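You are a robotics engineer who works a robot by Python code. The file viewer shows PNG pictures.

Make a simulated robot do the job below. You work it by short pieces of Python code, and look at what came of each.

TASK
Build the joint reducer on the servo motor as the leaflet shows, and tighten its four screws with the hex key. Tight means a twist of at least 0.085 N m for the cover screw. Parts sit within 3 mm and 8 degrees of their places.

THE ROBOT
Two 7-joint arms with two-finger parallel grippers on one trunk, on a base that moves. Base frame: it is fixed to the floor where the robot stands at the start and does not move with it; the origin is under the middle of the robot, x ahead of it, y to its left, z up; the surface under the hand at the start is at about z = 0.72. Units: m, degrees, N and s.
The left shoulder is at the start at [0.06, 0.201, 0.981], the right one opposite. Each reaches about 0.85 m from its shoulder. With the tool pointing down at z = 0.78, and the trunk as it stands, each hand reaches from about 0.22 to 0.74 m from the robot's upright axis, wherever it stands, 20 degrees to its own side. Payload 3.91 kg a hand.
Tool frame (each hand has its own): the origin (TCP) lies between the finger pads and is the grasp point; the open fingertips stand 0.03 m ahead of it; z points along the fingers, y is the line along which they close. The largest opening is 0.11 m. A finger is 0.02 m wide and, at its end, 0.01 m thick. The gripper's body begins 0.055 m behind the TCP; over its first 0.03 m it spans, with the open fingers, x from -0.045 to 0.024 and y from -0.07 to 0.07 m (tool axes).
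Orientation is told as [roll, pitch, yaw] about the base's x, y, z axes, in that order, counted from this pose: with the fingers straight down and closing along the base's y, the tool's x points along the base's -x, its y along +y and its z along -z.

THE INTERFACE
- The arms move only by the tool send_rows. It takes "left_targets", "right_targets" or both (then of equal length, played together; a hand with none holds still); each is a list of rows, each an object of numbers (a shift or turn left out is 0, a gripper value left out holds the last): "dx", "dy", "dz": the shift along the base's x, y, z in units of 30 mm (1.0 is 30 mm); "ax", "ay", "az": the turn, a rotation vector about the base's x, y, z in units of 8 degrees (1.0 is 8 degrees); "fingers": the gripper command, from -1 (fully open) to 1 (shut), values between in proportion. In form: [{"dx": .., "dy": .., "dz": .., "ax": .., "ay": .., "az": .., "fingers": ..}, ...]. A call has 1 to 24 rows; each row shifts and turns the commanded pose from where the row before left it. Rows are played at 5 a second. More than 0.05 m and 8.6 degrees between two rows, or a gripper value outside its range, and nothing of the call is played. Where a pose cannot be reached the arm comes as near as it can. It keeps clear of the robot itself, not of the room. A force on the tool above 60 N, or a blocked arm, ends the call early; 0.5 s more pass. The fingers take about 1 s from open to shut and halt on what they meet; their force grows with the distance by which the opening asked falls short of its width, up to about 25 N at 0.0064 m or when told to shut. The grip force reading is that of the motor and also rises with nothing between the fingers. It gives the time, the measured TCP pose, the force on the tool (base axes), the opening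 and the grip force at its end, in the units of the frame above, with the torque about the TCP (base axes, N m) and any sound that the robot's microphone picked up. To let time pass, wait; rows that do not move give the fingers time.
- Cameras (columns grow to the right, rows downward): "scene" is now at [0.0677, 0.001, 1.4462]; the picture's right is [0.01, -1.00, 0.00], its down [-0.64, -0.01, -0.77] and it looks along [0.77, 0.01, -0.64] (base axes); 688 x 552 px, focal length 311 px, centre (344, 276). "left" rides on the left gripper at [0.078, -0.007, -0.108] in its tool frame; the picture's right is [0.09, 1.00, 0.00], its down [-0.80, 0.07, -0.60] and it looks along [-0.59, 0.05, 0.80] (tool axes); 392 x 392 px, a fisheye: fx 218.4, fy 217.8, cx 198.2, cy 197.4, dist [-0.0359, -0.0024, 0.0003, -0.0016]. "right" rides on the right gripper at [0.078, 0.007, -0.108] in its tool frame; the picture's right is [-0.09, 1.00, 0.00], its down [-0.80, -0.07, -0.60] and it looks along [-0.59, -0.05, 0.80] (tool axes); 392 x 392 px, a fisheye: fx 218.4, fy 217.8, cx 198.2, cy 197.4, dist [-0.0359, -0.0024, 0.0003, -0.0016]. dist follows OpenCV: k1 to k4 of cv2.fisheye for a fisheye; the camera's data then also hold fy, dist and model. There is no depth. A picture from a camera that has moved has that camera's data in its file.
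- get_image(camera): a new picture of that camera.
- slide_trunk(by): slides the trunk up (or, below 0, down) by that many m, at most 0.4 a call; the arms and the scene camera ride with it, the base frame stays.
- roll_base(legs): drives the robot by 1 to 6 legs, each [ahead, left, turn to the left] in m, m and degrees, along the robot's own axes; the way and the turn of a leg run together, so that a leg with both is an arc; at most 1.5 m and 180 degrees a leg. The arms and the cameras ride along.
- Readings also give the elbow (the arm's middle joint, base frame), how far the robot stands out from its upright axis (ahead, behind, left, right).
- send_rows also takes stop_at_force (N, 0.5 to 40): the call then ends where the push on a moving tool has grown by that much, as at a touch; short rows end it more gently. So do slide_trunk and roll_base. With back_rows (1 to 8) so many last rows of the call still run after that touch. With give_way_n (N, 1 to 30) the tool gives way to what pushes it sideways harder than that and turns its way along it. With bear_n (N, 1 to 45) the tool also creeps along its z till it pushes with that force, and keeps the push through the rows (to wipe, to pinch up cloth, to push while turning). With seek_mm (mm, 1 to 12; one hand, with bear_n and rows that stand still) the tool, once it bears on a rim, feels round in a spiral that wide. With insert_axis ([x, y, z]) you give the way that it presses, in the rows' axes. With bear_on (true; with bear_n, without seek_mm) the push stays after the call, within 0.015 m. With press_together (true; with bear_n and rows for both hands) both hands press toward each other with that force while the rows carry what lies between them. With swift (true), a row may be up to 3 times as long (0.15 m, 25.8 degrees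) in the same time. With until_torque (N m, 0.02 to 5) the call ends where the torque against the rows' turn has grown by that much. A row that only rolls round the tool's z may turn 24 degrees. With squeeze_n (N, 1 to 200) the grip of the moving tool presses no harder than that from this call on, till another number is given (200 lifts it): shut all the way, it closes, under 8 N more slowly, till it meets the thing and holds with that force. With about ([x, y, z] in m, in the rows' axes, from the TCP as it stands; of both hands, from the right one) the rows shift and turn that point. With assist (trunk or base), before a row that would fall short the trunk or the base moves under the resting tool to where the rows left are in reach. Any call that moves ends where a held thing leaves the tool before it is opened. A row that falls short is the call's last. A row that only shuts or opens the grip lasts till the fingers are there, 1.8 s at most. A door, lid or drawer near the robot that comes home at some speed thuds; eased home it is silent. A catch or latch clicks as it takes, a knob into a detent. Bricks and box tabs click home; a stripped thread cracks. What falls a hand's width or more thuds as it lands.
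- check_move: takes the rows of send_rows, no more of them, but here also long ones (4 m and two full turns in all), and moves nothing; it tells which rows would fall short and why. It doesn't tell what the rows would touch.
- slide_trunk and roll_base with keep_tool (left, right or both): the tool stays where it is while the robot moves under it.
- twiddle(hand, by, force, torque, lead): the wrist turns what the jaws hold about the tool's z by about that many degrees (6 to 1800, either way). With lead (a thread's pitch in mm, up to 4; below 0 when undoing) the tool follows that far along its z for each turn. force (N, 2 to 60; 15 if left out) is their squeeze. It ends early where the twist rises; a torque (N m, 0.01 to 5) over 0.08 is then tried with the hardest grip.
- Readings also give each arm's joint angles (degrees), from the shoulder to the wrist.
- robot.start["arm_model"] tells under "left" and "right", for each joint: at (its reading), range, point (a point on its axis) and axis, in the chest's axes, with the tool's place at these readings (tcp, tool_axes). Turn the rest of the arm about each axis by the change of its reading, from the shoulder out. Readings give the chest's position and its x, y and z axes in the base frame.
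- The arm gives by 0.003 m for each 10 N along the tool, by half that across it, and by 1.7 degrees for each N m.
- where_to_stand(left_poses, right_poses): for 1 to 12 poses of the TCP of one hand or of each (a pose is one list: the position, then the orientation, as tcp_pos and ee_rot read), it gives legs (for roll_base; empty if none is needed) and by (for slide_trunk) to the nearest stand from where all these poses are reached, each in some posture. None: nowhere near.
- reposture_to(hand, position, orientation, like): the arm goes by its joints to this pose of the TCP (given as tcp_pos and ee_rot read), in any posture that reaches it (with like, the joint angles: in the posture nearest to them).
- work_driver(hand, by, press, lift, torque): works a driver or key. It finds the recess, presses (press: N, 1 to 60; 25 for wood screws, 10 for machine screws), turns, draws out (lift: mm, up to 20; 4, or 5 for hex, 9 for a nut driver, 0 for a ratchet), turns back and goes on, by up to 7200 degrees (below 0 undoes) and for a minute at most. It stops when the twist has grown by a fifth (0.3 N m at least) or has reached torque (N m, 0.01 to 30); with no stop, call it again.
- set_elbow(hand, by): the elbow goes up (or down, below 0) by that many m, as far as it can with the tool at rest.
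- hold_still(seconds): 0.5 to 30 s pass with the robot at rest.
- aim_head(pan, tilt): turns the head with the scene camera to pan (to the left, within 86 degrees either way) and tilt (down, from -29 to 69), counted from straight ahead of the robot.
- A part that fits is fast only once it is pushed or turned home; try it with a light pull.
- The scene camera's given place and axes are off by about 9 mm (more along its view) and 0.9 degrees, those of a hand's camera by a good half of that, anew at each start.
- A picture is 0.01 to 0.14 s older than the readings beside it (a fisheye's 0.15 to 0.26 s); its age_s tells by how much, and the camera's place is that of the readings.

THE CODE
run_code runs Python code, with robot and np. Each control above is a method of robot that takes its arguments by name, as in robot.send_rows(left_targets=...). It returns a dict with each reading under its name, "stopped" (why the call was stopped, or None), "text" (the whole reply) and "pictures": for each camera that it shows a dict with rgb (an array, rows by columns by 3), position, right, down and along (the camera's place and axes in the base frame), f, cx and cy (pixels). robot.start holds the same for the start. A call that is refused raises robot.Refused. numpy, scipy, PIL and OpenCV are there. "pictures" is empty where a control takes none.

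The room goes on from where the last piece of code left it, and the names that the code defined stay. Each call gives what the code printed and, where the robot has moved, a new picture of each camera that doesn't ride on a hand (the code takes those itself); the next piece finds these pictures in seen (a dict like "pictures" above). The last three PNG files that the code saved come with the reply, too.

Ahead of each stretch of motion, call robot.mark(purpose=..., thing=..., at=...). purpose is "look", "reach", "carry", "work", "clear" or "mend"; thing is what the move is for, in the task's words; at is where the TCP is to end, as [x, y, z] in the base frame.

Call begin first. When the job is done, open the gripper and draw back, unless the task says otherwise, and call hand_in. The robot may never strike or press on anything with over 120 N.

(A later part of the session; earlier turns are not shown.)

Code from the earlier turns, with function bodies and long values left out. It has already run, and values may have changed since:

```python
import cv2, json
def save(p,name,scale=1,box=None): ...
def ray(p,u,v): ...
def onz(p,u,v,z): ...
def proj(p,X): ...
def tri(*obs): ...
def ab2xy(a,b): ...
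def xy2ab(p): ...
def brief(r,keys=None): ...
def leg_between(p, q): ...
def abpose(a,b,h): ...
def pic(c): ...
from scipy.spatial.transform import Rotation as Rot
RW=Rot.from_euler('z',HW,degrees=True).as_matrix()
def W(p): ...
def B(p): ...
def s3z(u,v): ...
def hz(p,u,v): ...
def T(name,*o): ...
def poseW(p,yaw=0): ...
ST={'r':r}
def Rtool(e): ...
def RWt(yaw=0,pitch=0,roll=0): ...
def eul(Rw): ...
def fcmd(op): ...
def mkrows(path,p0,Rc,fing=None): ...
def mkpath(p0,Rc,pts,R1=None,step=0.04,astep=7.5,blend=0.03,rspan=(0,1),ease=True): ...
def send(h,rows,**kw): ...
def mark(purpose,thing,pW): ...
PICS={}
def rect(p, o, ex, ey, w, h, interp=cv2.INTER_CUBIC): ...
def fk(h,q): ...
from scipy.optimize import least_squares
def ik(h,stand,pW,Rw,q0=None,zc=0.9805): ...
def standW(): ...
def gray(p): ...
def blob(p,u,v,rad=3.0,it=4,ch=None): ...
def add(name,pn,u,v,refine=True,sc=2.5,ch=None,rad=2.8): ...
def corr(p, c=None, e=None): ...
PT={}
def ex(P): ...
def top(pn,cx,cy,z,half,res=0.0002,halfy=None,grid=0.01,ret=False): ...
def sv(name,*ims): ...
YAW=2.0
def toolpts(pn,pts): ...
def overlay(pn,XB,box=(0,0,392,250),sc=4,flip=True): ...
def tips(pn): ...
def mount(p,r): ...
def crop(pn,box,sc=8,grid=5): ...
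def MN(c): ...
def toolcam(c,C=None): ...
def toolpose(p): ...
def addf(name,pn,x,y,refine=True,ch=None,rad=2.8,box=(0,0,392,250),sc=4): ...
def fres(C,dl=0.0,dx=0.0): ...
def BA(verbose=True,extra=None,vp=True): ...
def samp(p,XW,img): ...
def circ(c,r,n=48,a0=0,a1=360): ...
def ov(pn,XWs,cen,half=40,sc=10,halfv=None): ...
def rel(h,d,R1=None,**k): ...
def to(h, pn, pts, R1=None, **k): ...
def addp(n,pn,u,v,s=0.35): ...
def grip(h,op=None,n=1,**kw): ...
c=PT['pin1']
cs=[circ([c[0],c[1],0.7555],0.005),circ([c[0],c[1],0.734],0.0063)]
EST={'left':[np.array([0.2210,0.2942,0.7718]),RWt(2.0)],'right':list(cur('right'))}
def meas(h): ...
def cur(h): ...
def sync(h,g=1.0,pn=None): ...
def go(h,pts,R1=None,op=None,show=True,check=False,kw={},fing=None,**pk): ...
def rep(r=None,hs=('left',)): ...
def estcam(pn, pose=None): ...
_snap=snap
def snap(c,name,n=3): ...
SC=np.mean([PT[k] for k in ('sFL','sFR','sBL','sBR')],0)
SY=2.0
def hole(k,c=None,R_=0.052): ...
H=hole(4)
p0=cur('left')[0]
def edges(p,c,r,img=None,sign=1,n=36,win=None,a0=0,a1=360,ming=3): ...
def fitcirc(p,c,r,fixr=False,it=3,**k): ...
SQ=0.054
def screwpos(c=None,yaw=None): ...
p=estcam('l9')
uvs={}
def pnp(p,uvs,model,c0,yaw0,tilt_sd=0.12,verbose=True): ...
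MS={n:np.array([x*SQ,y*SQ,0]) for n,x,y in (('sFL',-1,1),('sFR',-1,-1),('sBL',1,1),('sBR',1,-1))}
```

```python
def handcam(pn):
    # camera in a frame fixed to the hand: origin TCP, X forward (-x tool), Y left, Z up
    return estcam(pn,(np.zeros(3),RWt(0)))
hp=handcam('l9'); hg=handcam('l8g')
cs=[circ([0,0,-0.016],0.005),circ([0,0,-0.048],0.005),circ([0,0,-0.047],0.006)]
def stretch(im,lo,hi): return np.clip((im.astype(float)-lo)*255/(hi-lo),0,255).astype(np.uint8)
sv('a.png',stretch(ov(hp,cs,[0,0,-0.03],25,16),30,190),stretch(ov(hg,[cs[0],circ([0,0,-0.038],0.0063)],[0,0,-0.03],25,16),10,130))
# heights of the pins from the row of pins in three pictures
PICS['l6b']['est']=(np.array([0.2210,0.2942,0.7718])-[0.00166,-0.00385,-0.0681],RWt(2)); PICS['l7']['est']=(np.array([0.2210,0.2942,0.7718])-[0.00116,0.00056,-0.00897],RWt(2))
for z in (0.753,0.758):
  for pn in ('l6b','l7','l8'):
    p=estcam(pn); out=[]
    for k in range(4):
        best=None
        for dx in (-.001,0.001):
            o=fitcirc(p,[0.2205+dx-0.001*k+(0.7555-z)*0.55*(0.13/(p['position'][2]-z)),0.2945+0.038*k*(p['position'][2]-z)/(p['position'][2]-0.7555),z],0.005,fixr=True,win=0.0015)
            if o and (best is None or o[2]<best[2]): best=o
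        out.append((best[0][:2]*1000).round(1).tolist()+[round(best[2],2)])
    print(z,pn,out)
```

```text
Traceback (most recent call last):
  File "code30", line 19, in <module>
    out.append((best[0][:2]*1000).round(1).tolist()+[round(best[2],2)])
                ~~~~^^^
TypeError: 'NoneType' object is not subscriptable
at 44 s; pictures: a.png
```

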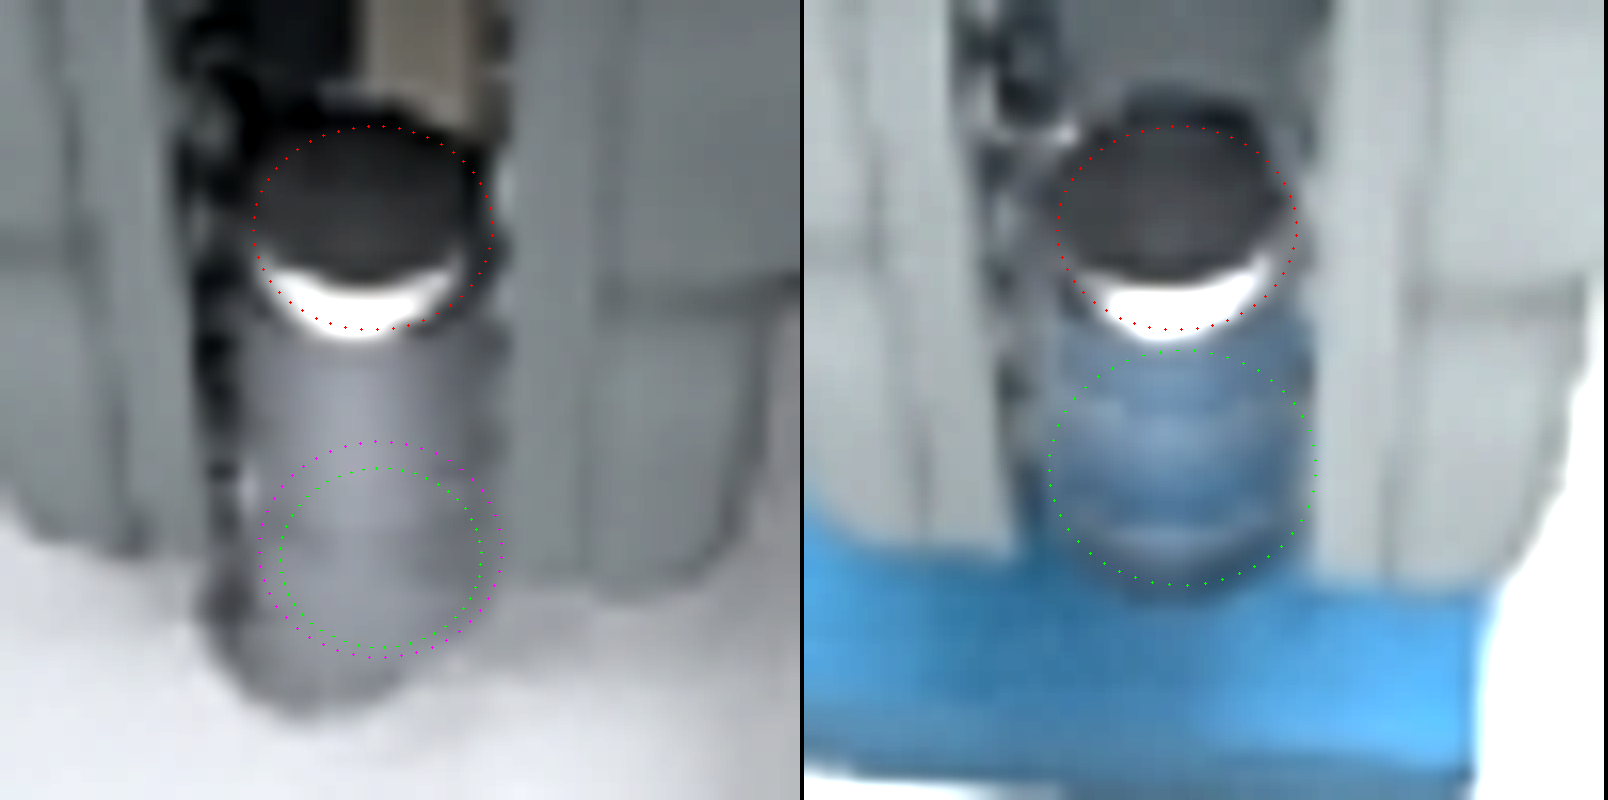

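```python
SC=np.array([0.18865,0.0251,0.7963]); SY=1.5
H=hole(4); t=H[:2]-[0.0003,0.0004]
go('left',[*t,0.849],step=0.01)
go('left',[*t,0.828],step=0.004,ease=False,kw=dict(stop_at_force=5))
snap('left','l10',3)
hp=handcam('l10')
sv('a.png',ov(hp,cs[:1],[0,0,-0.03],50,8))
```

```text
t=44.8 left [237.5   7.3 848.8] [ 0.1 -0.1  2. ] F [-0.6  0.3  0.6] T [-0.   -0.02 -0.01] open 0.0109 g 24.4
   meas-cmd [-0.2 -0.9 -0.2]
STOPPED: stopped in row 5 (left hand): the force on the tool changed by as much as was asked; the commanded pose now lies on the row's line, as far along as the tool got
t=46.3 left [238.    5.4 840.8] [ 0.1 -0.1  2. ] F [ 0.6  0.3 -0.4] T [ 0.03  0.01 -0.01] open 0.0109 g 24.9
  >> stopped in row 5 (left hand): the force on the tool changed by as much as was asked; the commanded pose now lies on the row's line, as far along as the tool got
   meas-cmd [ 0.4 -2.8 12.8]
at 46 s; pictures: scene, a.png
```

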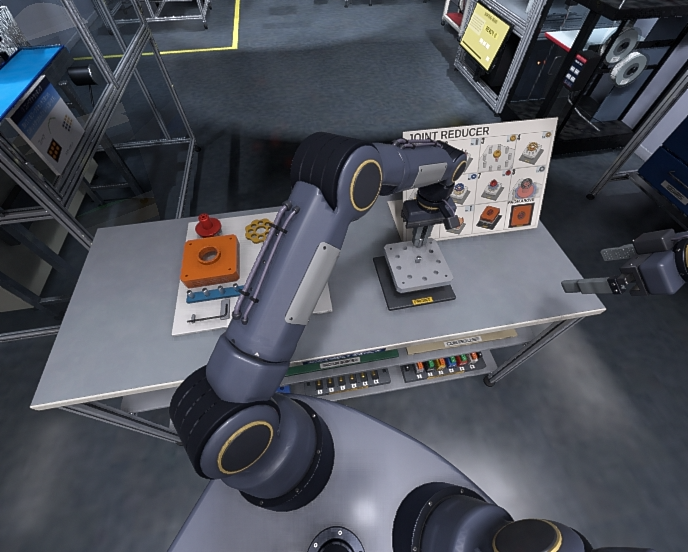

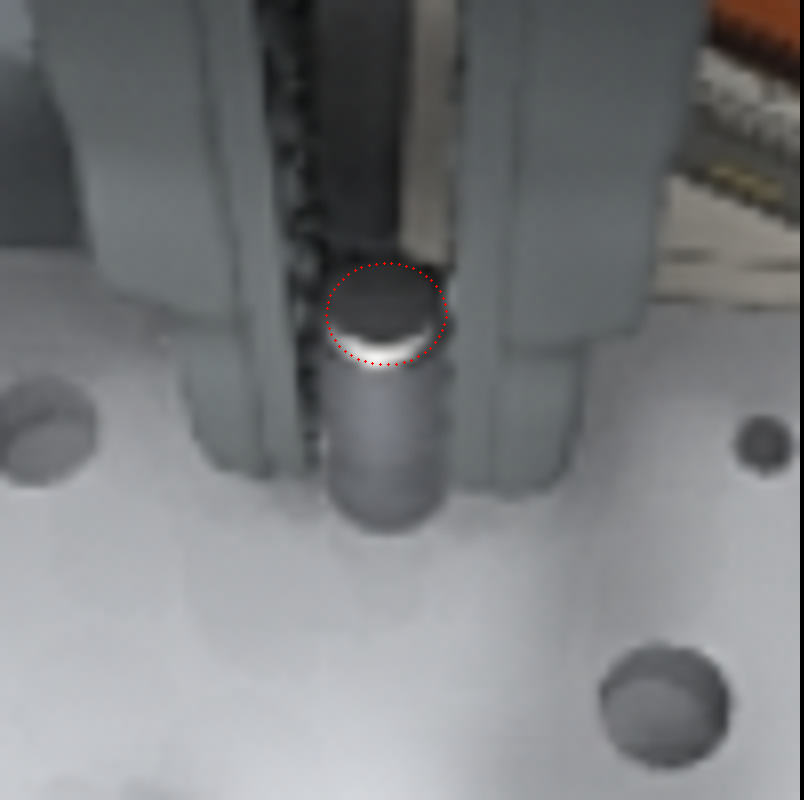

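```python
def locate(pn,c0=None,names=None,verbose=True,p=None):
    p=estcam(pn) if p is None else p; c=np.array(SC if c0 is None else c0,float); yaw=SY
    for it in range(2):
        uvs={}
        for n,X in screwpos(c,yaw).items():
            if names and n not in names: continue
            u,v=proj(p,B(X))[0]
            if not(6<u<386 and 6<v<218) or np.hypot(u-198,v-197)>205: continue
            if it==0:
                # coarse: the darkest spot near by
                im=top(p,X[0],X[1],X[2],0.009,0.0003,ret=True).astype(float).mean(2)
                sc_=cv2.GaussianBlur(im,(0,0),5)-cv2.GaussianBlur(im,(0,0),13); sc_=sc_[10:-10,10:-10]
                i,j=np.unravel_index(sc_.argmin(),sc_.shape); X=X+[0.006-i*0.0003,0.006-j*0.0003,0]
            o=fitcirc(p,X,0.003,win=0.0015)
            if o and o[2]<0.13 and o[3]>=28 and abs(o[1]-0.003)<0.0003: uvs[n]=proj(p,B(o[0]))[0]
        if len(uvs)<2: print('few landmarks',list(uvs)); return None
        x=pnp(p,uvs,MS,c,yaw,verbose=verbose and it==1); c=x[:3]/1000; yaw=x[5]
    if verbose: print('  used',list(uvs))
    return c,yaw
hp=handcam('l10'); c,yw=locate('l10',SC-cur('left')[0]+[0,-0.002,0],p=hp)
def holeat(c,yw,k): a=np.radians(yw+180+40*k); return c+0.052*np.array([np.cos(a),np.sin(a),0])
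Hh=holeat(c,yw,4); print('hole in hand',Hh*1000)
H3=holeat(c,yw,3); H6=holeat(c,yw,6)
sv('a.png',stretch(ov(hp,[circ(Hh,0.0062)],[0,0,-0.03],25,16),30,190),stretch(ov(hp,[circ(H6,0.0062),circ(H6-[0,0,0.004],0.0062),circ(H6-[0,0,0.008],0.0062)],H6,15,24),60,220))
hp9=handcam('l9'); c9,yw9=locate('l9',SC-PICS['l9']['est'][0],p=hp9); print(holeat(c9,yw9,4)*1000)
```

```text
pnp [-4.922e+01  1.771e+01 -4.396e+01 -5.000e-02  4.000e-02 -5.000e-01] res px [-0.1  -0.05 -0.03 -0.1  -0.05  0.21  0.17 -0.06]
  used ['sFL', 'sFR', 'sBL', 'sBR']
hole in hand [ -0.51133616  -0.49581734 -43.96233314]
pnp [-4.763e+01  2.168e+01 -5.775e+01 -3.000e-02  4.000e-02 -4.900e-01] res px [-0.1   0.02 -0.03 -0.07  0.04  0.12  0.08 -0.06]
  used ['sFL', 'sFR', 'sBL', 'sBR']
[  1.07932331   3.47305738 -57.74936654]
at 46 s; pictures: a.png
```

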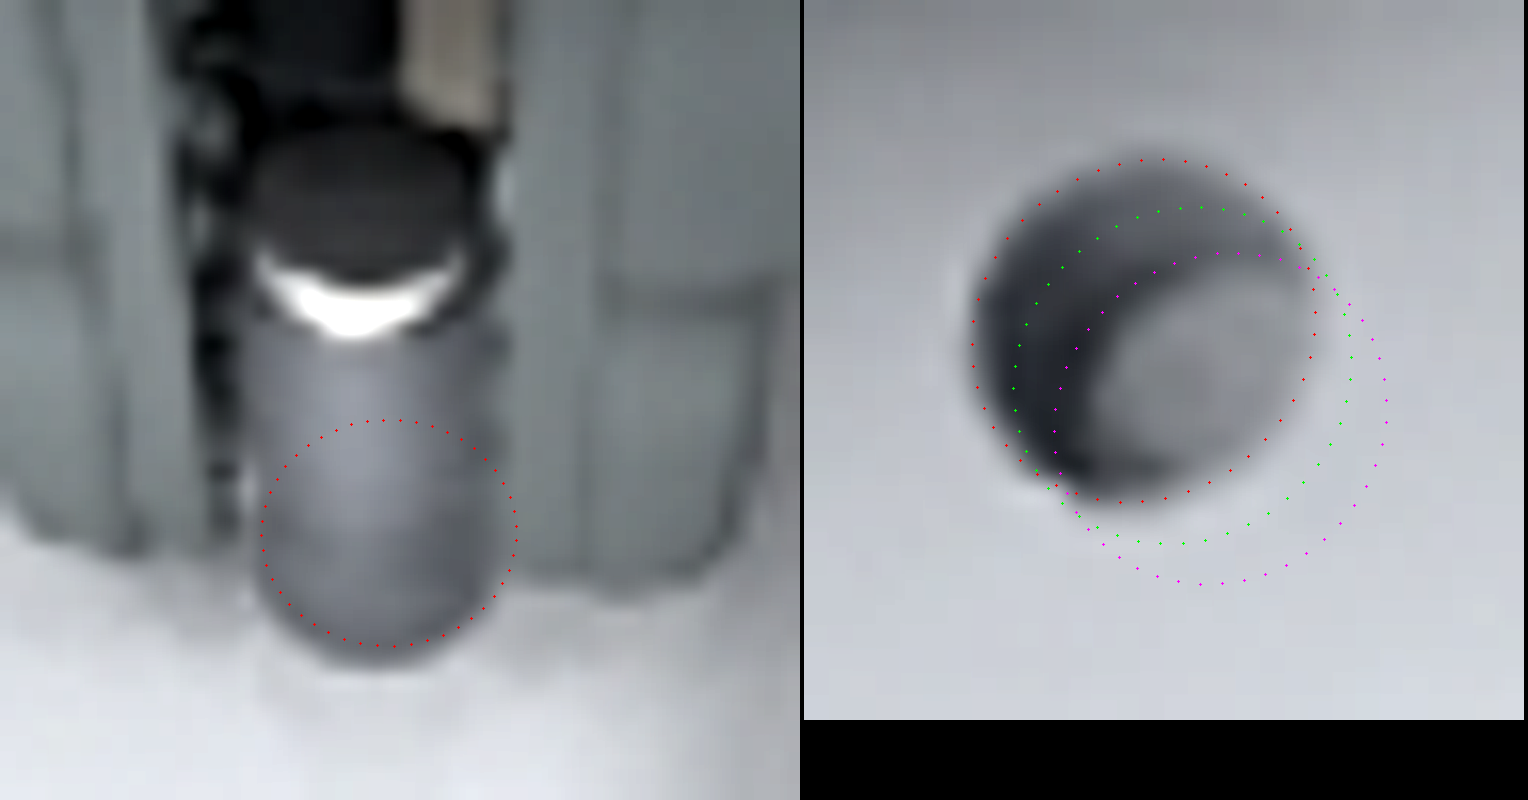

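```python
EST['left']=[np.array([0.2377,0.0082,0.8403]),RWt(2.0)]
p0=cur('left')[0]
go('left',p0+[0.0013,-0.0006,0.0005])
snap('left','l11',3); hp=handcam('l11'); c,yw=locate('l11',SC-cur('left')[0],p=hp); print('hole in hand',holeat(c,yw,4)*1000)
p0=cur('left')[0]
go('left',[p0[0],p0[1],0.826],step=0.004,ease=False,kw=dict(stop_at_force=6))
snap('left','l12',3); hp2=handcam('l12'); c2,yw2=locate('l12',SC-cur('left')[0],p=hp2); print('hole in hand',holeat(c2,yw2,4)*1000)
sv('a.png',stretch(ov(hp,[circ(holeat(c,yw,4),0.0062)],[0,0,-0.03],25,16),30,190),stretch(ov(hp2,[circ(holeat(c2,yw2,4),0.0062)],[0,0,-0.03],25,16),30,190))
```

```text
t=46.8 left [239.4   5.7 841.5] [ 0.1 -0.1  2. ] F [-0.1  0.1 -0.9] T [-0.01  0.03  0.  ] open 0.0109 g 24.7
   meas-cmd [ 0.4 -1.9  0.7]
pnp [-4.874e+01  1.753e+01 -4.391e+01 -1.000e-02  1.000e-02 -5.100e-01] res px [-0.09  0.05 -0.08 -0.13 -0.02  0.12  0.17 -0.04]
  used ['sFL', 'sFR', 'sBL', 'sBR']
hole in hand [-3.86540474e-02 -6.89988203e-01 -4.39082594e+01]
STOPPED: stopped in row 4 (left hand): the force on the tool changed by as much as was asked; the commanded pose now lies on the row's line, as far along as the tool got
t=48.4 left [239.3   5.7 830.7] [ 0.  -0.4  2. ] F [ 1.9 -0.5  0.9] T [-0.03 -0.04 -0.03] open 0.0109 g 24.8
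  >> stopped in row 4 (left hand): the force on the tool changed by as much as was asked; the commanded pose now lies on the row's line, as far along as the tool got
   meas-cmd [ 0.3 -1.9  4.7]
pnp [-5.104e+01  1.809e+01 -3.358e+01 -1.000e-02  9.000e-02 -6.000e-01] res px [-0.11 -0.06  0.05 -0.05  0.02  0.13  0.03 -0.01]
  used ['sFL', 'sFR', 'sBL', 'sBR']
hole in hand [ -2.36196167  -0.21000576 -33.57772964]
at 48 s; pictures: scene, a.png
```

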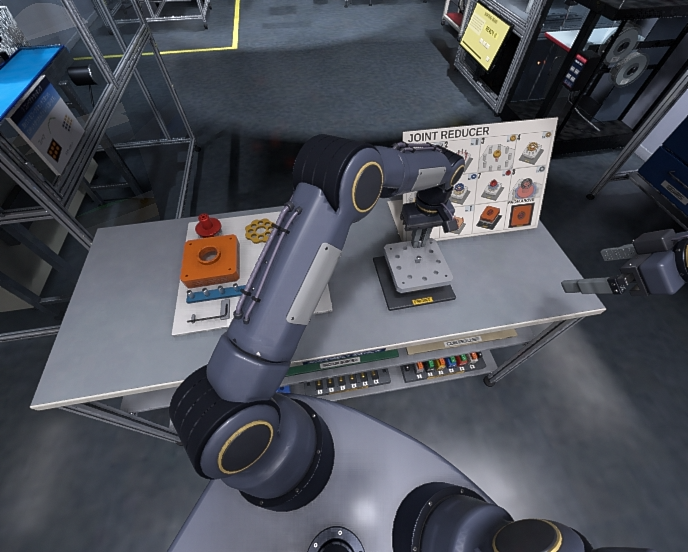

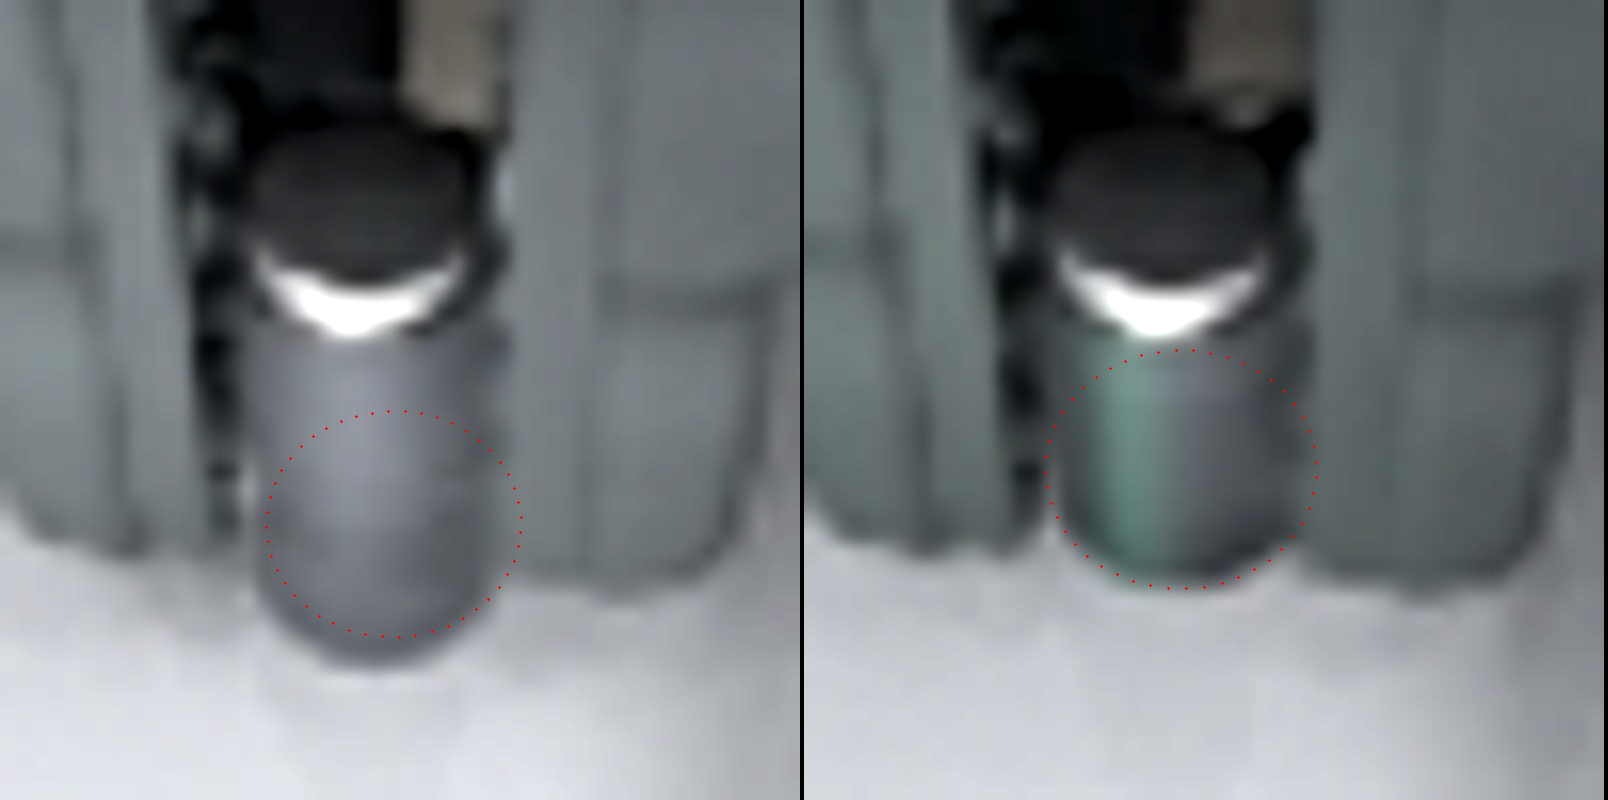

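```python
for i in range(3):
    snap('left','t',1); hp2=handcam('t'); c2,yw2=locate('t',SC-cur('left')[0],p=hp2,verbose=False); print(PICS['t']['age_s'],'hole in hand',holeat(c2,yw2,4)*1000, W(PICS['t']['position']))
print(PICS['l12']['age_s'],W(PICS['l12']['position']))
for n in ('l9','l10','l11','l12'): print(n,toolpose(n)[0]*1000,eul(toolpose(n)[1]).round(2))
```

```text
0.239 hole in hand [ -2.36320491  -0.20639984 -33.58485825] [ 0.16167602 -0.00348989  0.9387    ]
0.239 hole in hand [ -2.35970514  -0.20431281 -33.57896955] [ 0.16167602 -0.00348989  0.9387    ]
0.239 hole in hand [ -2.36256764  -0.20801243 -33.57359906] [ 0.16167602 -0.00348989  0.9387    ]
0.239 [ 0.16167602 -0.00348989  0.9387    ]
l9 [235.70572342   2.94372902 852.94442981] [ 0.04 -0.1   1.96]
l10 [236.31403719   5.36617408 840.1039721 ] [ 0.11 -0.14  2.02]
l11 [238.36804141   5.67078574 839.60131656] [ 0.11 -0.07  2.05]
l12 [238.85539138   5.64222858 830.16360298] [-0.03 -0.35  2.06]
at 48 s; pictures: none, as the robot has not moved
```

```python
def still(t=0.5,show=False,hs=('left',)):
    r=robot.hold_still(seconds=t); ST['r']=r
    if show: rep(r,hs)
    return r
mark('work','the first pin',cur('left')[0])
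r=robot.send_rows(left_targets=[{}]*4,bear_n=18); ST['r']=r; rep(r)
still(0.5,True)
snap('left','l13',2); hp2=handcam('l13'); c2,yw2=locate('l13',SC-cur('left')[0],p=hp2); print('hole in hand',holeat(c2,yw2,4)*1000)
sv('a.png',stretch(ov(hp2,[circ(holeat(c2,yw2,4),0.0062),cs[0]],[0,0,-0.03],25,16),30,190))
```

```text
t=49.4 left [239.4   5.7 830.6] [-0.1 -0.3  2. ] F [ 1.1 -0.2 17.1] T [ 0.03 -0.    0.03] open 0.0109 g 24.9
t=49.9 left [239.4   5.7 830.6] [-0.1 -0.3  2. ] F [ 2.1  1.1 17.6] T [-0.03 -0.06  0.01] open 0.0109 g 25.0
pnp [-50.97  18.1  -33.53   0.06   0.1   -0.58] res px [-0.15 -0.02  0.05 -0.14 -0.01  0.1   0.08  0.07]
  used ['sFL', 'sFR', 'sBL', 'sBR']
hole in hand [ -2.28762139  -0.17439046 -33.53400457]
at 50 s; pictures: scene, a.png
```

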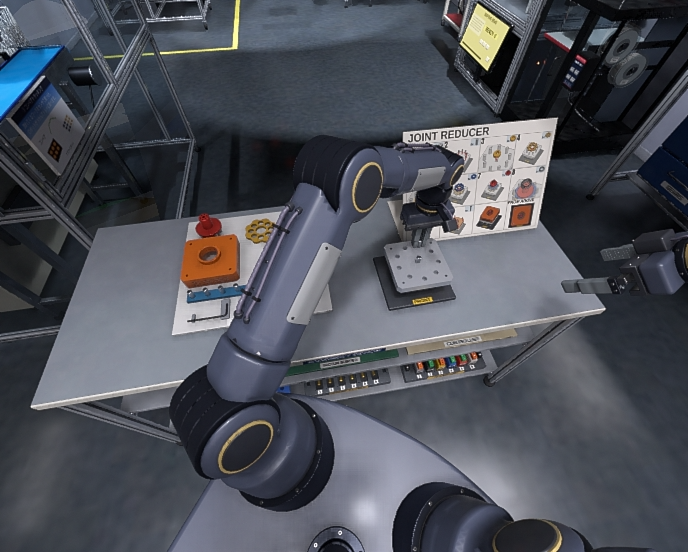

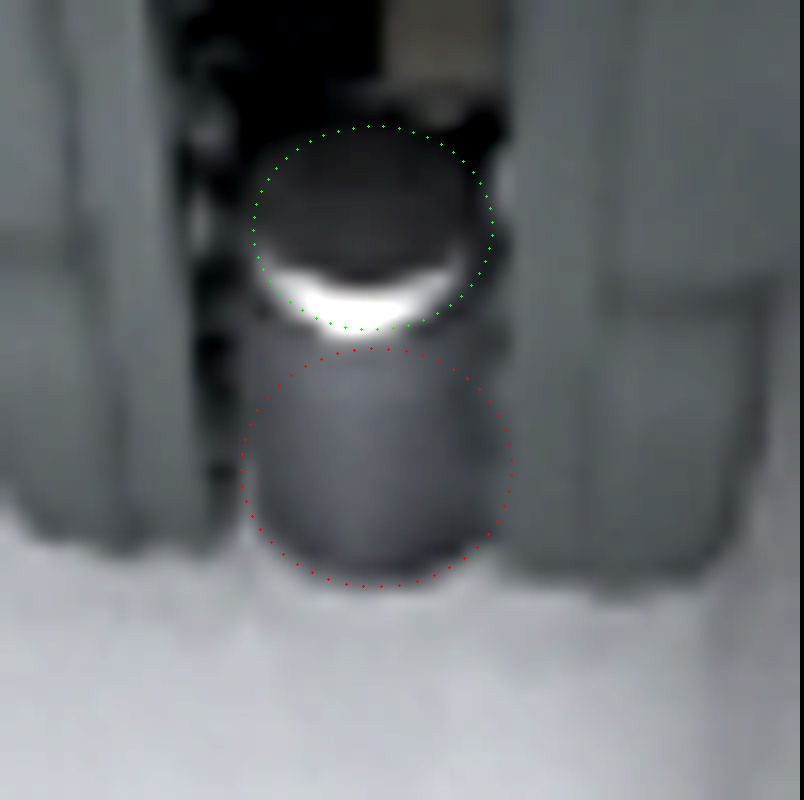

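```python
def pinfront(pn,x0=-0.0023,y0=0.0,z=-0.0096):
    hp=handcam(pn); P,w=edges(hp,[x0,y0,z],0.0045,sign=1,n=9,a0=150,a1=217.5,win=0.003)
    dy=P[:,1]-y0; return float(np.median(P[:,0]+np.sqrt(np.maximum(0.0045**2-dy**2,0))))
print([round(pinfront(n)*1000,2) for n in ('l8g','l9','l10','l12','l13')])
PIN0=pinfront('l13')+0.0023
EST['left']=[np.array([0.2390,0.0076,0.8300-0.0052]),RWt(2.0)]
def rackpin(k): a=np.radians(91.5); return np.array([0.2187,0.2943])+0.038*k*np.array([np.cos(a),np.sin(a)])
def fetch(k,op=0.024):
    p0=cur('left')[0]; P=rackpin(k)+RK
    mark('reach','pin %d'%(k+1),[*P,0.773])
    go('left',[[p0[0],p0[1],0.865],[0.5*(p0[0]+P[0]),0.14,0.868],[P[0],P[1],0.825],[P[0],P[1],0.7728]],op=op,blend=0.025)
    still(); snap('left','f',2)
RK=np.zeros(2)
mark('clear','the first pin',[0.239,0.0076,0.865])
r=send('left',[dict(dz=0.0052/0.03),dict(fingers=fcmd(0.024)),dict(fingers=fcmd(0.024))]); EST['left'][0][2]+=0.0052; rep(r)
fetch(1)
hp=handcam('f')
sv('a.png',stretch(ov(hp,[circ([0,0,-0.0106],0.0045),circ([0,0,-0.0355],0.0065)],[0,0,-0.03],40,10),10,150))
print(pinfront('f',0,0,-0.0106)-PIN0)
```

```text
[-2.41, -2.4, -2.36, -2.35, -2.35]
t=51.0 left [238.9   6.1 828. ] [-0.  -0.3  2. ] F [1.3 0.5 3.9] T [0.01 0.01 0.  ] open 0.0246 g 0.0
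t=53.8 left [216.9 332.  768.9] [ 0.  -0.2  2. ] F [-0.2 -0.8  4.7] T [ 0.03  0.02 -0.01] open 0.0246 g 0.0
   meas-cmd [-0.8 -0.3 -3.9]
0.0029648950287501897
at 54 s; pictures: scene, a.png
```

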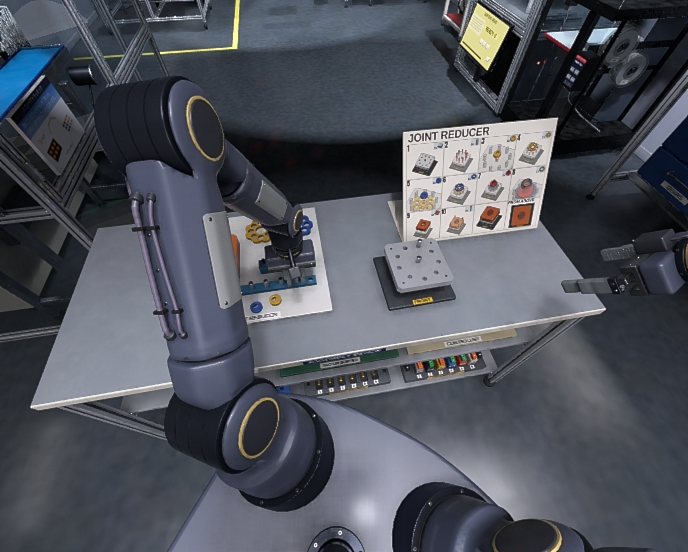

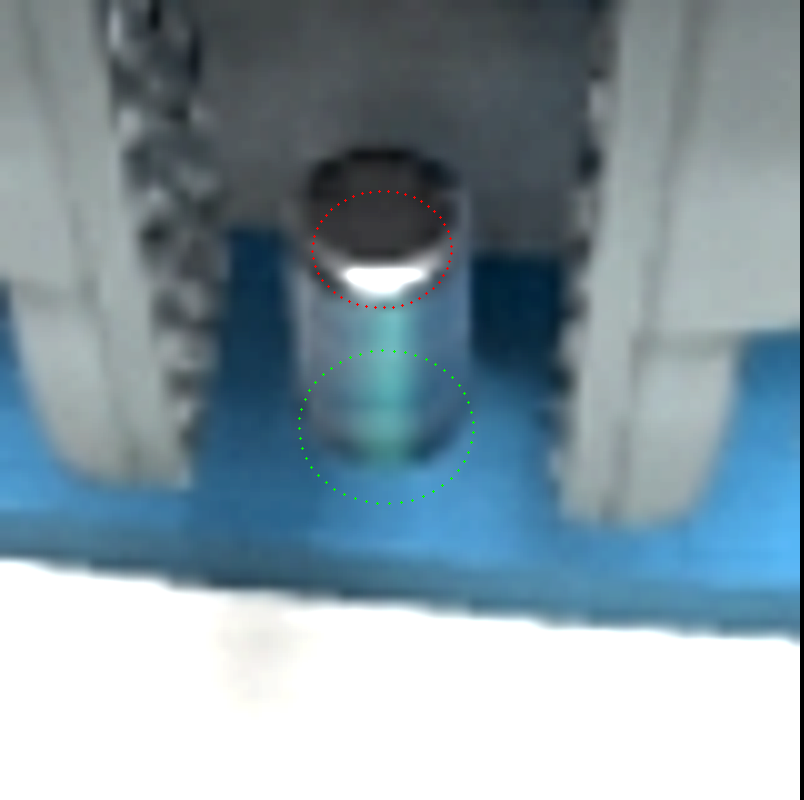

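```python
p0=cur('left')[0]
go('left',p0+[0,0,0.0058],RWt(2.0))
grip('left'); still(); snap('left','g',2)
sync('left',0.5); sync('left',0.5,'g'); print(cur('left')[0]*1000,toolpose('g')[0]*1000)
def rimfront(pn,x0,z):
    hp=handcam(pn); P,w=edges(hp,[x0,0,z],0.0065,sign=1,n=9,a0=150,a1=217.5,win=0.003,img=hp['rgb'][...,2].astype(float),ming=1)
    return float(np.median(P[:,0]+np.sqrt(np.maximum(0.0065**2-P[:,1]**2,0))))
print('pin1',pinfront('l8g')-PIN0,rimfront('l8g',-0.0023,-0.034))
zz=cur('left')[0][2]-0.7718
print('pin2',pinfront('g',0,0,-0.0096-zz)-PIN0,rimfront('g',0,-0.034-zz))
hp=handcam('g')
sv('a.png',stretch(ov(hp,[circ([0,0,-0.0096-zz],0.0045),circ([0,0,-0.034-zz],0.0065)],[0,0,-0.03],40,10),10,150))
```

```text
t=55.2 left [216.1 332.1 774.4] [ 0.  -0.2  2. ] F [ 0.2  0.4 -1. ] T [ 0.03 -0.    0.  ] open 0.0246 g 0.0
   meas-cmd [-0.8  0.1 -0.3]
t=56.0 left [216.6 330.9 774.4] [ 0.1 -0.1  2. ] F [ 0.6 -0.2  0.1] T [-0.02 -0.01 -0.02] open 0.0105 g 25.2
[216.27499774 330.7800684  773.82203118] [215.79206549 330.12517547 773.09406236]
pin1 -0.002355585057769334 -0.002796981823969956
pin2 0.0019482746664482558 0.0013437160491460345
at 57 s; pictures: scene, a.png
```

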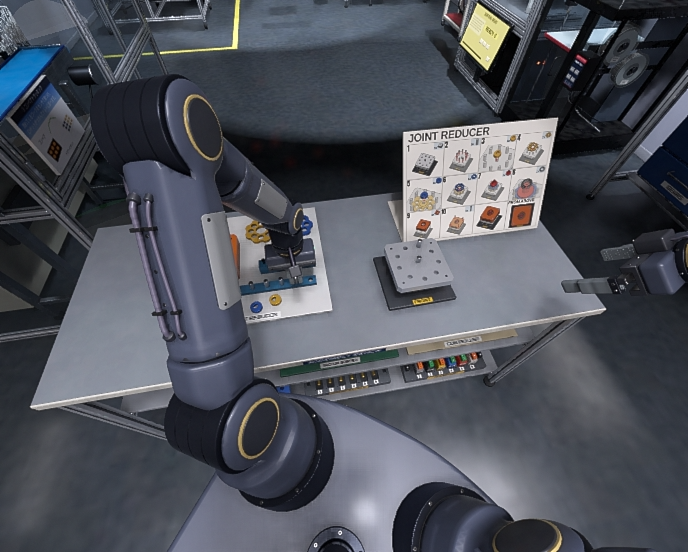

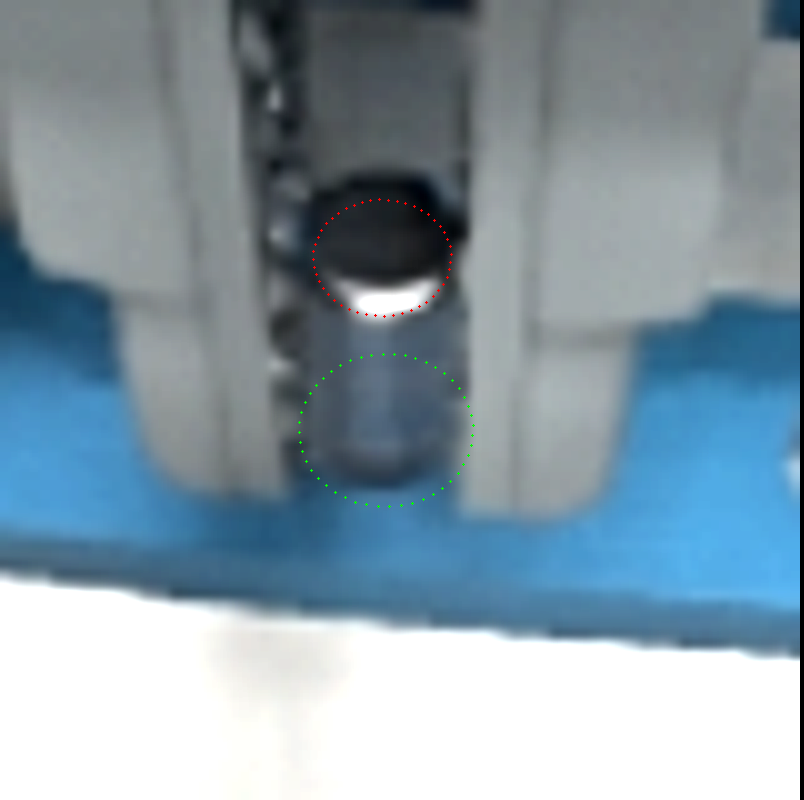

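```python
SC=np.array([0.1876,0.0222,0.797])
def inhand():
    zz=cur('left')[0][2]-0.7718
    return np.array([pinfront('g',0,0,-0.0096-zz)-PIN0,-0.0001,-0.0436-zz])
def place(k,name,ih):
    Rz=Rot.from_euler('z',YAW,degrees=True).as_matrix()
    H=hole(k); t=H-Rz@ih; p0=cur('left')[0]
    mark('carry',name,t-[0,0,0.01])
    go('left',[[p0[0],p0[1],0.825],[0.5*(p0[0]+t[0]),0.15,0.882],[t[0],t[1],0.882],t+[0,0,0.005]],blend=0.025)
    still(); snap('left','h',2); hp=handcam('h')
    c,yw=locate('h',Rz.T@(SC-cur('left')[0]),p=hp); d=Rz@(holeat(c,yw,k)-ih); print('correction',(d*1000).round(1))
    assert np.linalg.norm(d[:2])<0.005 and 0.002<-d[2]<0.009
    p0=cur('left')[0]; rim=p0[2]+d[2]
    go('left',p0+[d[0],d[1],d[2]+0.003],show=False)
    p1=cur('left')[0]
    r=go('left',[p1[0],p1[1],rim-0.018],step=0.005,ease=False,kw=dict(stop_at_force=7),show=False)
    EST['left']=[np.array([p1[0],p1[1],meas('left')[0][2]]),RWt(YAW)]
    rep(r); snap('left','i',2); hp=handcam('i'); c,yw=locate('i',Rz.T@(SC-cur('left')[0]),p=hp,verbose=False)
    Hh=holeat(c,yw,k); depth=Hh[2]-ih[2]; print('hole in hand',(Hh*1000).round(1),'pin',(ih*1000).round(1),'depth %.1f'%(depth*1000))
    return depth
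ih=inhand(); d=place(3,'pin 2',ih)
sv('a.png',ov(handcam('i'),[],[0,0,-0.06],90,5,70))
```

```text
t=60.1 left [213.4 -21.4 850.6] [-0.   0.1  2. ] F [-0.9 -0.1 -0.5] T [ 0.01 -0.03  0.02] open 0.0105 g 25.4
   meas-cmd [0.6 0.7 3. ]
pnp [-23.4   44.66 -52.8    0.    -0.07  -0.54] res px [ 0.06  0.11 -0.07 -0.01  0.02 -0.11]
  used ['sFL', 'sFR', 'sBL']
correction [ 0.2 -0.5 -7.2]
STOPPED: stopped in row 5 (left hand): the force on the tool changed by as much as was asked; the commanded pose now lies on the row's line, as far along as the tool got
t=62.7 left [214.2 -22.2 832.3] [0.1 0.2 2. ] F [-1.8 -0.6  0.2] T [-0.04  0.02 -0.03] open 0.0105 g 25.1
  >> stopped in row 5 (left hand): the force on the tool changed by as much as was asked; the commanded pose now lies on the row's line, as far along as the tool got
hole in hand [  1.3  -0.  -35.5] pin [  1.9  -0.1 -45.6] depth 10.2
at 63 s; pictures: scene, a.png
```

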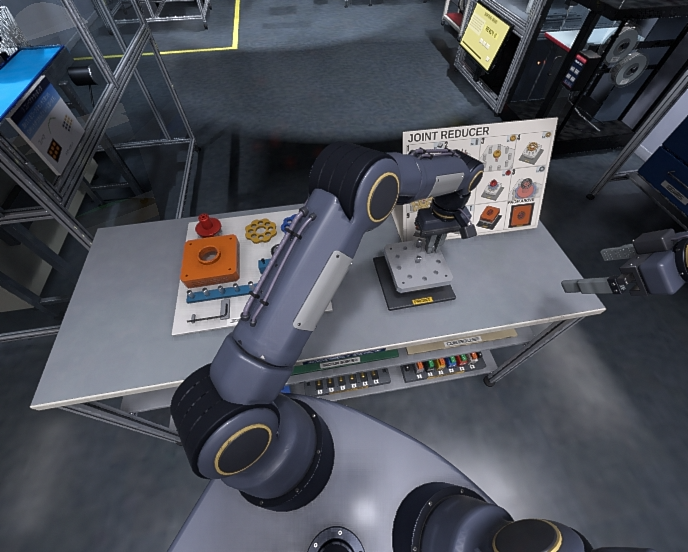

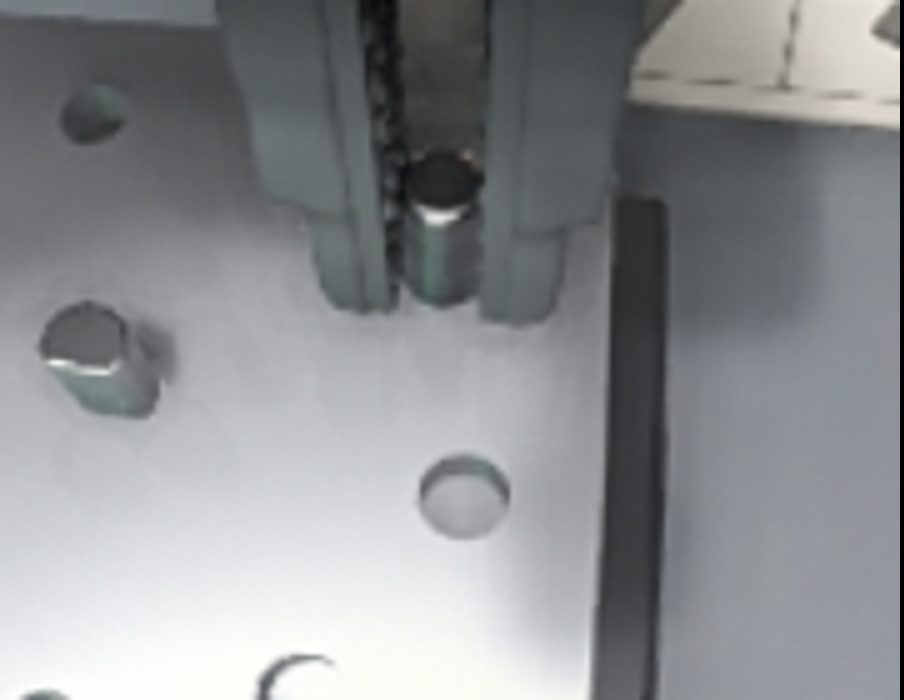

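```python
FREE={0,1,2,5,6,7,8}
MS.update({'h%d'%k:0.052*np.array([np.cos(np.radians(180+40*k)),np.sin(np.radians(180+40*k)),0]) for k in range(9)})
def pnp(p,uvs,model,c0,yaw0,tilt_sd=0.12,verbose=True,yawp=None):
    names=list(uvs); uv=np.array([uvs[n] for n in names]); M=np.array([model[n] for n in names])
    sg=np.array([0.12 if n[0]=='s' else 0.25 for n in names])[:,None]
    def f(x):
        Rm=Rot.from_euler('xyz',x[3:],degrees=True).as_matrix()
        return np.r_[((proj(p,B(x[:3]/1000+M@Rm.T))-uv)/sg).ravel(),x[3:5]/tilt_sd,0 if yawp is None else (x[5]-yawp)/0.15,(x[2]-c0[2]*1000)/4]
    s=least_squares(f,[*np.array(c0)*1000,0,0,yaw0],loss='soft_l1')
    if verbose: print('pnp',s.x.round(2),'max res px %.2f'%np.abs(s.fun[:-4].reshape(-1,2)*sg).max(),names)
    return s.x
def visible(p,X,m=6):
    u,v=proj(p,B(X))[0]; return m<u<392-m and m<v<214+(u-100)*0.05-m/2 and np.hypot(u-198,v-197)<208-m
def locate(pn,c0=None,names=None,verbose=True,p=None,yaw0=None):
    hand=p is not None
    p=estcam(pn) if p is None else p; c=np.array(SC if c0 is None else c0,float)
    yaw=yp=(SY-eul(PICS[pn]['est'][1])[2] if hand else SY) if yaw0 is None else yaw0
    for it in range(2):
        uvs={}; Rz=Rot.from_euler('z',yaw,degrees=True).as_matrix()
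        for n in (names or ['sFL','sFR','sBL','sBR']+(['h%d'%k for k in FREE] if it else [])):
            X=c+Rz@MS[n]
            if not visible(p,X): continue
            r_=0.003 if n[0]=='s' else 0.0062
            if it==0:
                im=top(p,X[0],X[1],X[2],0.009,0.0003,ret=True).astype(float).mean(2)
                sc_=cv2.GaussianBlur(im,(0,0),5)-cv2.GaussianBlur(im,(0,0),13); sc_=sc_[10:-10,10:-10]
                i,j=np.unravel_index(sc_.argmin(),sc_.shape); X=X+[0.006-i*0.0003,0.006-j*0.0003,0]
            o=fitcirc(p,X,r_,win=0.0015)
            if o and o[2]<0.11 and o[3]>=30 and abs(o[1]-r_)<(0.0003 if n[0]=='s' else 0.0002) and (it==0 or np.linalg.norm(o[0]-X)<0.0015): uvs[n]=proj(p,B(o[0]))[0]
        if len(uvs)<(1 if it==0 else 2): print('few landmarks',list(uvs)); return None
        x=pnp(p,uvs,MS,c,yaw,verbose=verbose and it==1,yawp=yp); c=x[:3]/1000; yaw=x[5]
    return c,yaw
def pintop(pn,x0,y0,z):
    o=fitcirc(handcam(pn),[x0,y0,z],0.0045,fixr=True,sign=1,n=24,a0=100,a1=265,win=0.002,ming=2); return o[0]
print(pintop('f',0.003,0,-0.0106)*1000,pintop('g',0.002,0,-0.0116)*1000,pintop('l8',-0.002,0,-0.0096)*1000,pintop('l13',-0.002,0,-0.0096)*1000)
RK=np.array([0.0002,-0.0008])
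def nextpin(k,hk):
    global RK
    p0=cur('left')[0]; mark('clear','pin %d'%k,p0+[0,0,0.03])
    r=send('left',[dict(fingers=fcmd(0.019))])
    P=rackpin(k)+RK
    mark('reach','pin %d'%(k+1),[*P,0.773])
    go('left',[[p0[0],p0[1],0.872],[0.5*(p0[0]+P[0]),0.14,0.872],[P[0],P[1],0.825],[P[0],P[1],0.7735]],RWt(YAW),fing=lambda q:fcmd(0.019 if q[1]<0.12 else 0.024),blend=0.025)
    still(); snap('left','f',2); sync('left',0.3); sync('left',0.3,'f')
    zz=cur('left')[0][2]-0.7718
    x=pinfront('f',0,0,-0.0096-zz)-PIN0; c=pintop('f',x,0,-0.0096-zz); print('pin between fingers',(c*1000).round(1),'x',round(x*1000,1))
    dy=c[1]-0.0003
    assert abs(dy)<0.004 and abs(x)<0.004
    RK=cur('left')[0][:2]+[x,dy]-rackpin(k)
    rows=[dict(fingers=1.0)]
    if abs(dy)>0.0009:
        go('left',cur('left')[0]+[0,dy,0],show=False)
    r=grip('left'); assert 0.009<r['left_opening']<0.0125
    snap('left','g',2)
    d=place(hk,'pin %d'%(k+1),inhand()); FREE.discard(hk)
    return d
d=nextpin(2,2)
if d>0.0085: d=nextpin(3,1)
sv('a.png',ov(handcam('i'),[],[0,0,-0.04],110,5,70))
```

```text
[  2.96737286   0.38706499 -10.6       ] [  1.97888214  -0.17331335 -11.6       ] [-2.80619953  0.07613762 -9.6       ] [-2.33182405  0.02955702 -9.6       ]
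t=67.5 left [218.4 370.2 772.6] [-0.2  0.1  2. ] F [-0.1  0.2 -0.3] T [-0.03 -0.02  0.02] open 0.0233 g 0.0
   meas-cmd [ 1.5  0.7 -0.9]
pin between fingers [ -0.4  -0.6 -10.9] x -0.4
t=69.3 left [218.3 369.4 774.2] [-0.1  0.1  2. ] F [-0.1  0.1 -0.3] T [ 0.02  0.01 -0.02] open 0.0107 g 24.7
t=73.2 left [179.7 -27.8 848.5] [-0.1  0.1  2. ] F [ 0.5 -0.9  0. ] T [ 0.02 -0.04  0.04] open 0.0107 g 25.2
   meas-cmd [-0.9  1.3  1.6]
pnp [  9.03  49.9  -51.59   0.     0.    -0.43] max res px 0.13 ['sFL', 'sFR', 'h0', 'h1', 'h8']
correction [ 0.3 -1.1 -6.7]
STOPPED: stopped in row 5 (left hand): the force on the tool changed by as much as was asked; the commanded pose now lies on the row's line, as far along as the tool got
t=75.9 left [181.2 -29.2 831.8] [-0.1  0.1  2. ] F [0.2 1.2 0.4] T [-0.01 -0.04  0.  ] open 0.0107 g 25.4
  >> stopped in row 5 (left hand): the force on the tool changed by as much as was asked; the commanded pose now lies on the row's line, as far along as the tool got
hole in hand [ -0.9   0.5 -35.1] pin [ -0.7  -0.1 -44.9] depth 9.8
t=80.9 left [215.5 408.7 773.4] [0.  0.3 2. ] F [-0.4  0.2  0. ] T [0.02 0.01 0.02] open 0.0236 g 0.0
   meas-cmd [-0.5  2.1 -0.1]
pin between fingers [  1.2  -0.7 -10.8] x 1.3
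t=82.7 left [216.1 406.3 772.8] [0.1 0.3 2. ] F [-0.8  0.9 -0.1] T [ 0.02 -0.01  0.02] open 0.0107 g 24.3
t=86.5 left [149.8 -13.7 845.1] [0.1 0.3 2. ] F [-0.9  0.2 -0.5] T [ 0.03 -0.    0.01] open 0.0107 g 25.2
   meas-cmd [ 2.4 -1.5 -1.7]
pnp [ 4.092e+01  3.412e+01 -4.882e+01 -1.000e-02  0.000e+00 -4.700e-01] max res px 0.06 ['sFL', 'sFR', 'h0']
correction [-0.4  1.1 -4. ]
STOPPED: stopped in row 5 (left hand): the force on the tool changed by as much as was asked; the commanded pose now lies on the row's line, as far along as the tool got
t=89.2 left [147.6 -12.3 829.5] [-0.   0.1  2. ] F [ 1.7 -1.   0.7] T [-0.03 -0.03  0.  ] open 0.0107 g 25.4
  >> stopped in row 5 (left hand): the force on the tool changed by as much as was asked; the commanded pose now lies on the row's line, as far along as the tool got
hole in hand [  0.8  -0.2 -34. ] pin [  1.2  -0.1 -44.8] depth 10.7
at 89 s; pictures: scene, a.png
```

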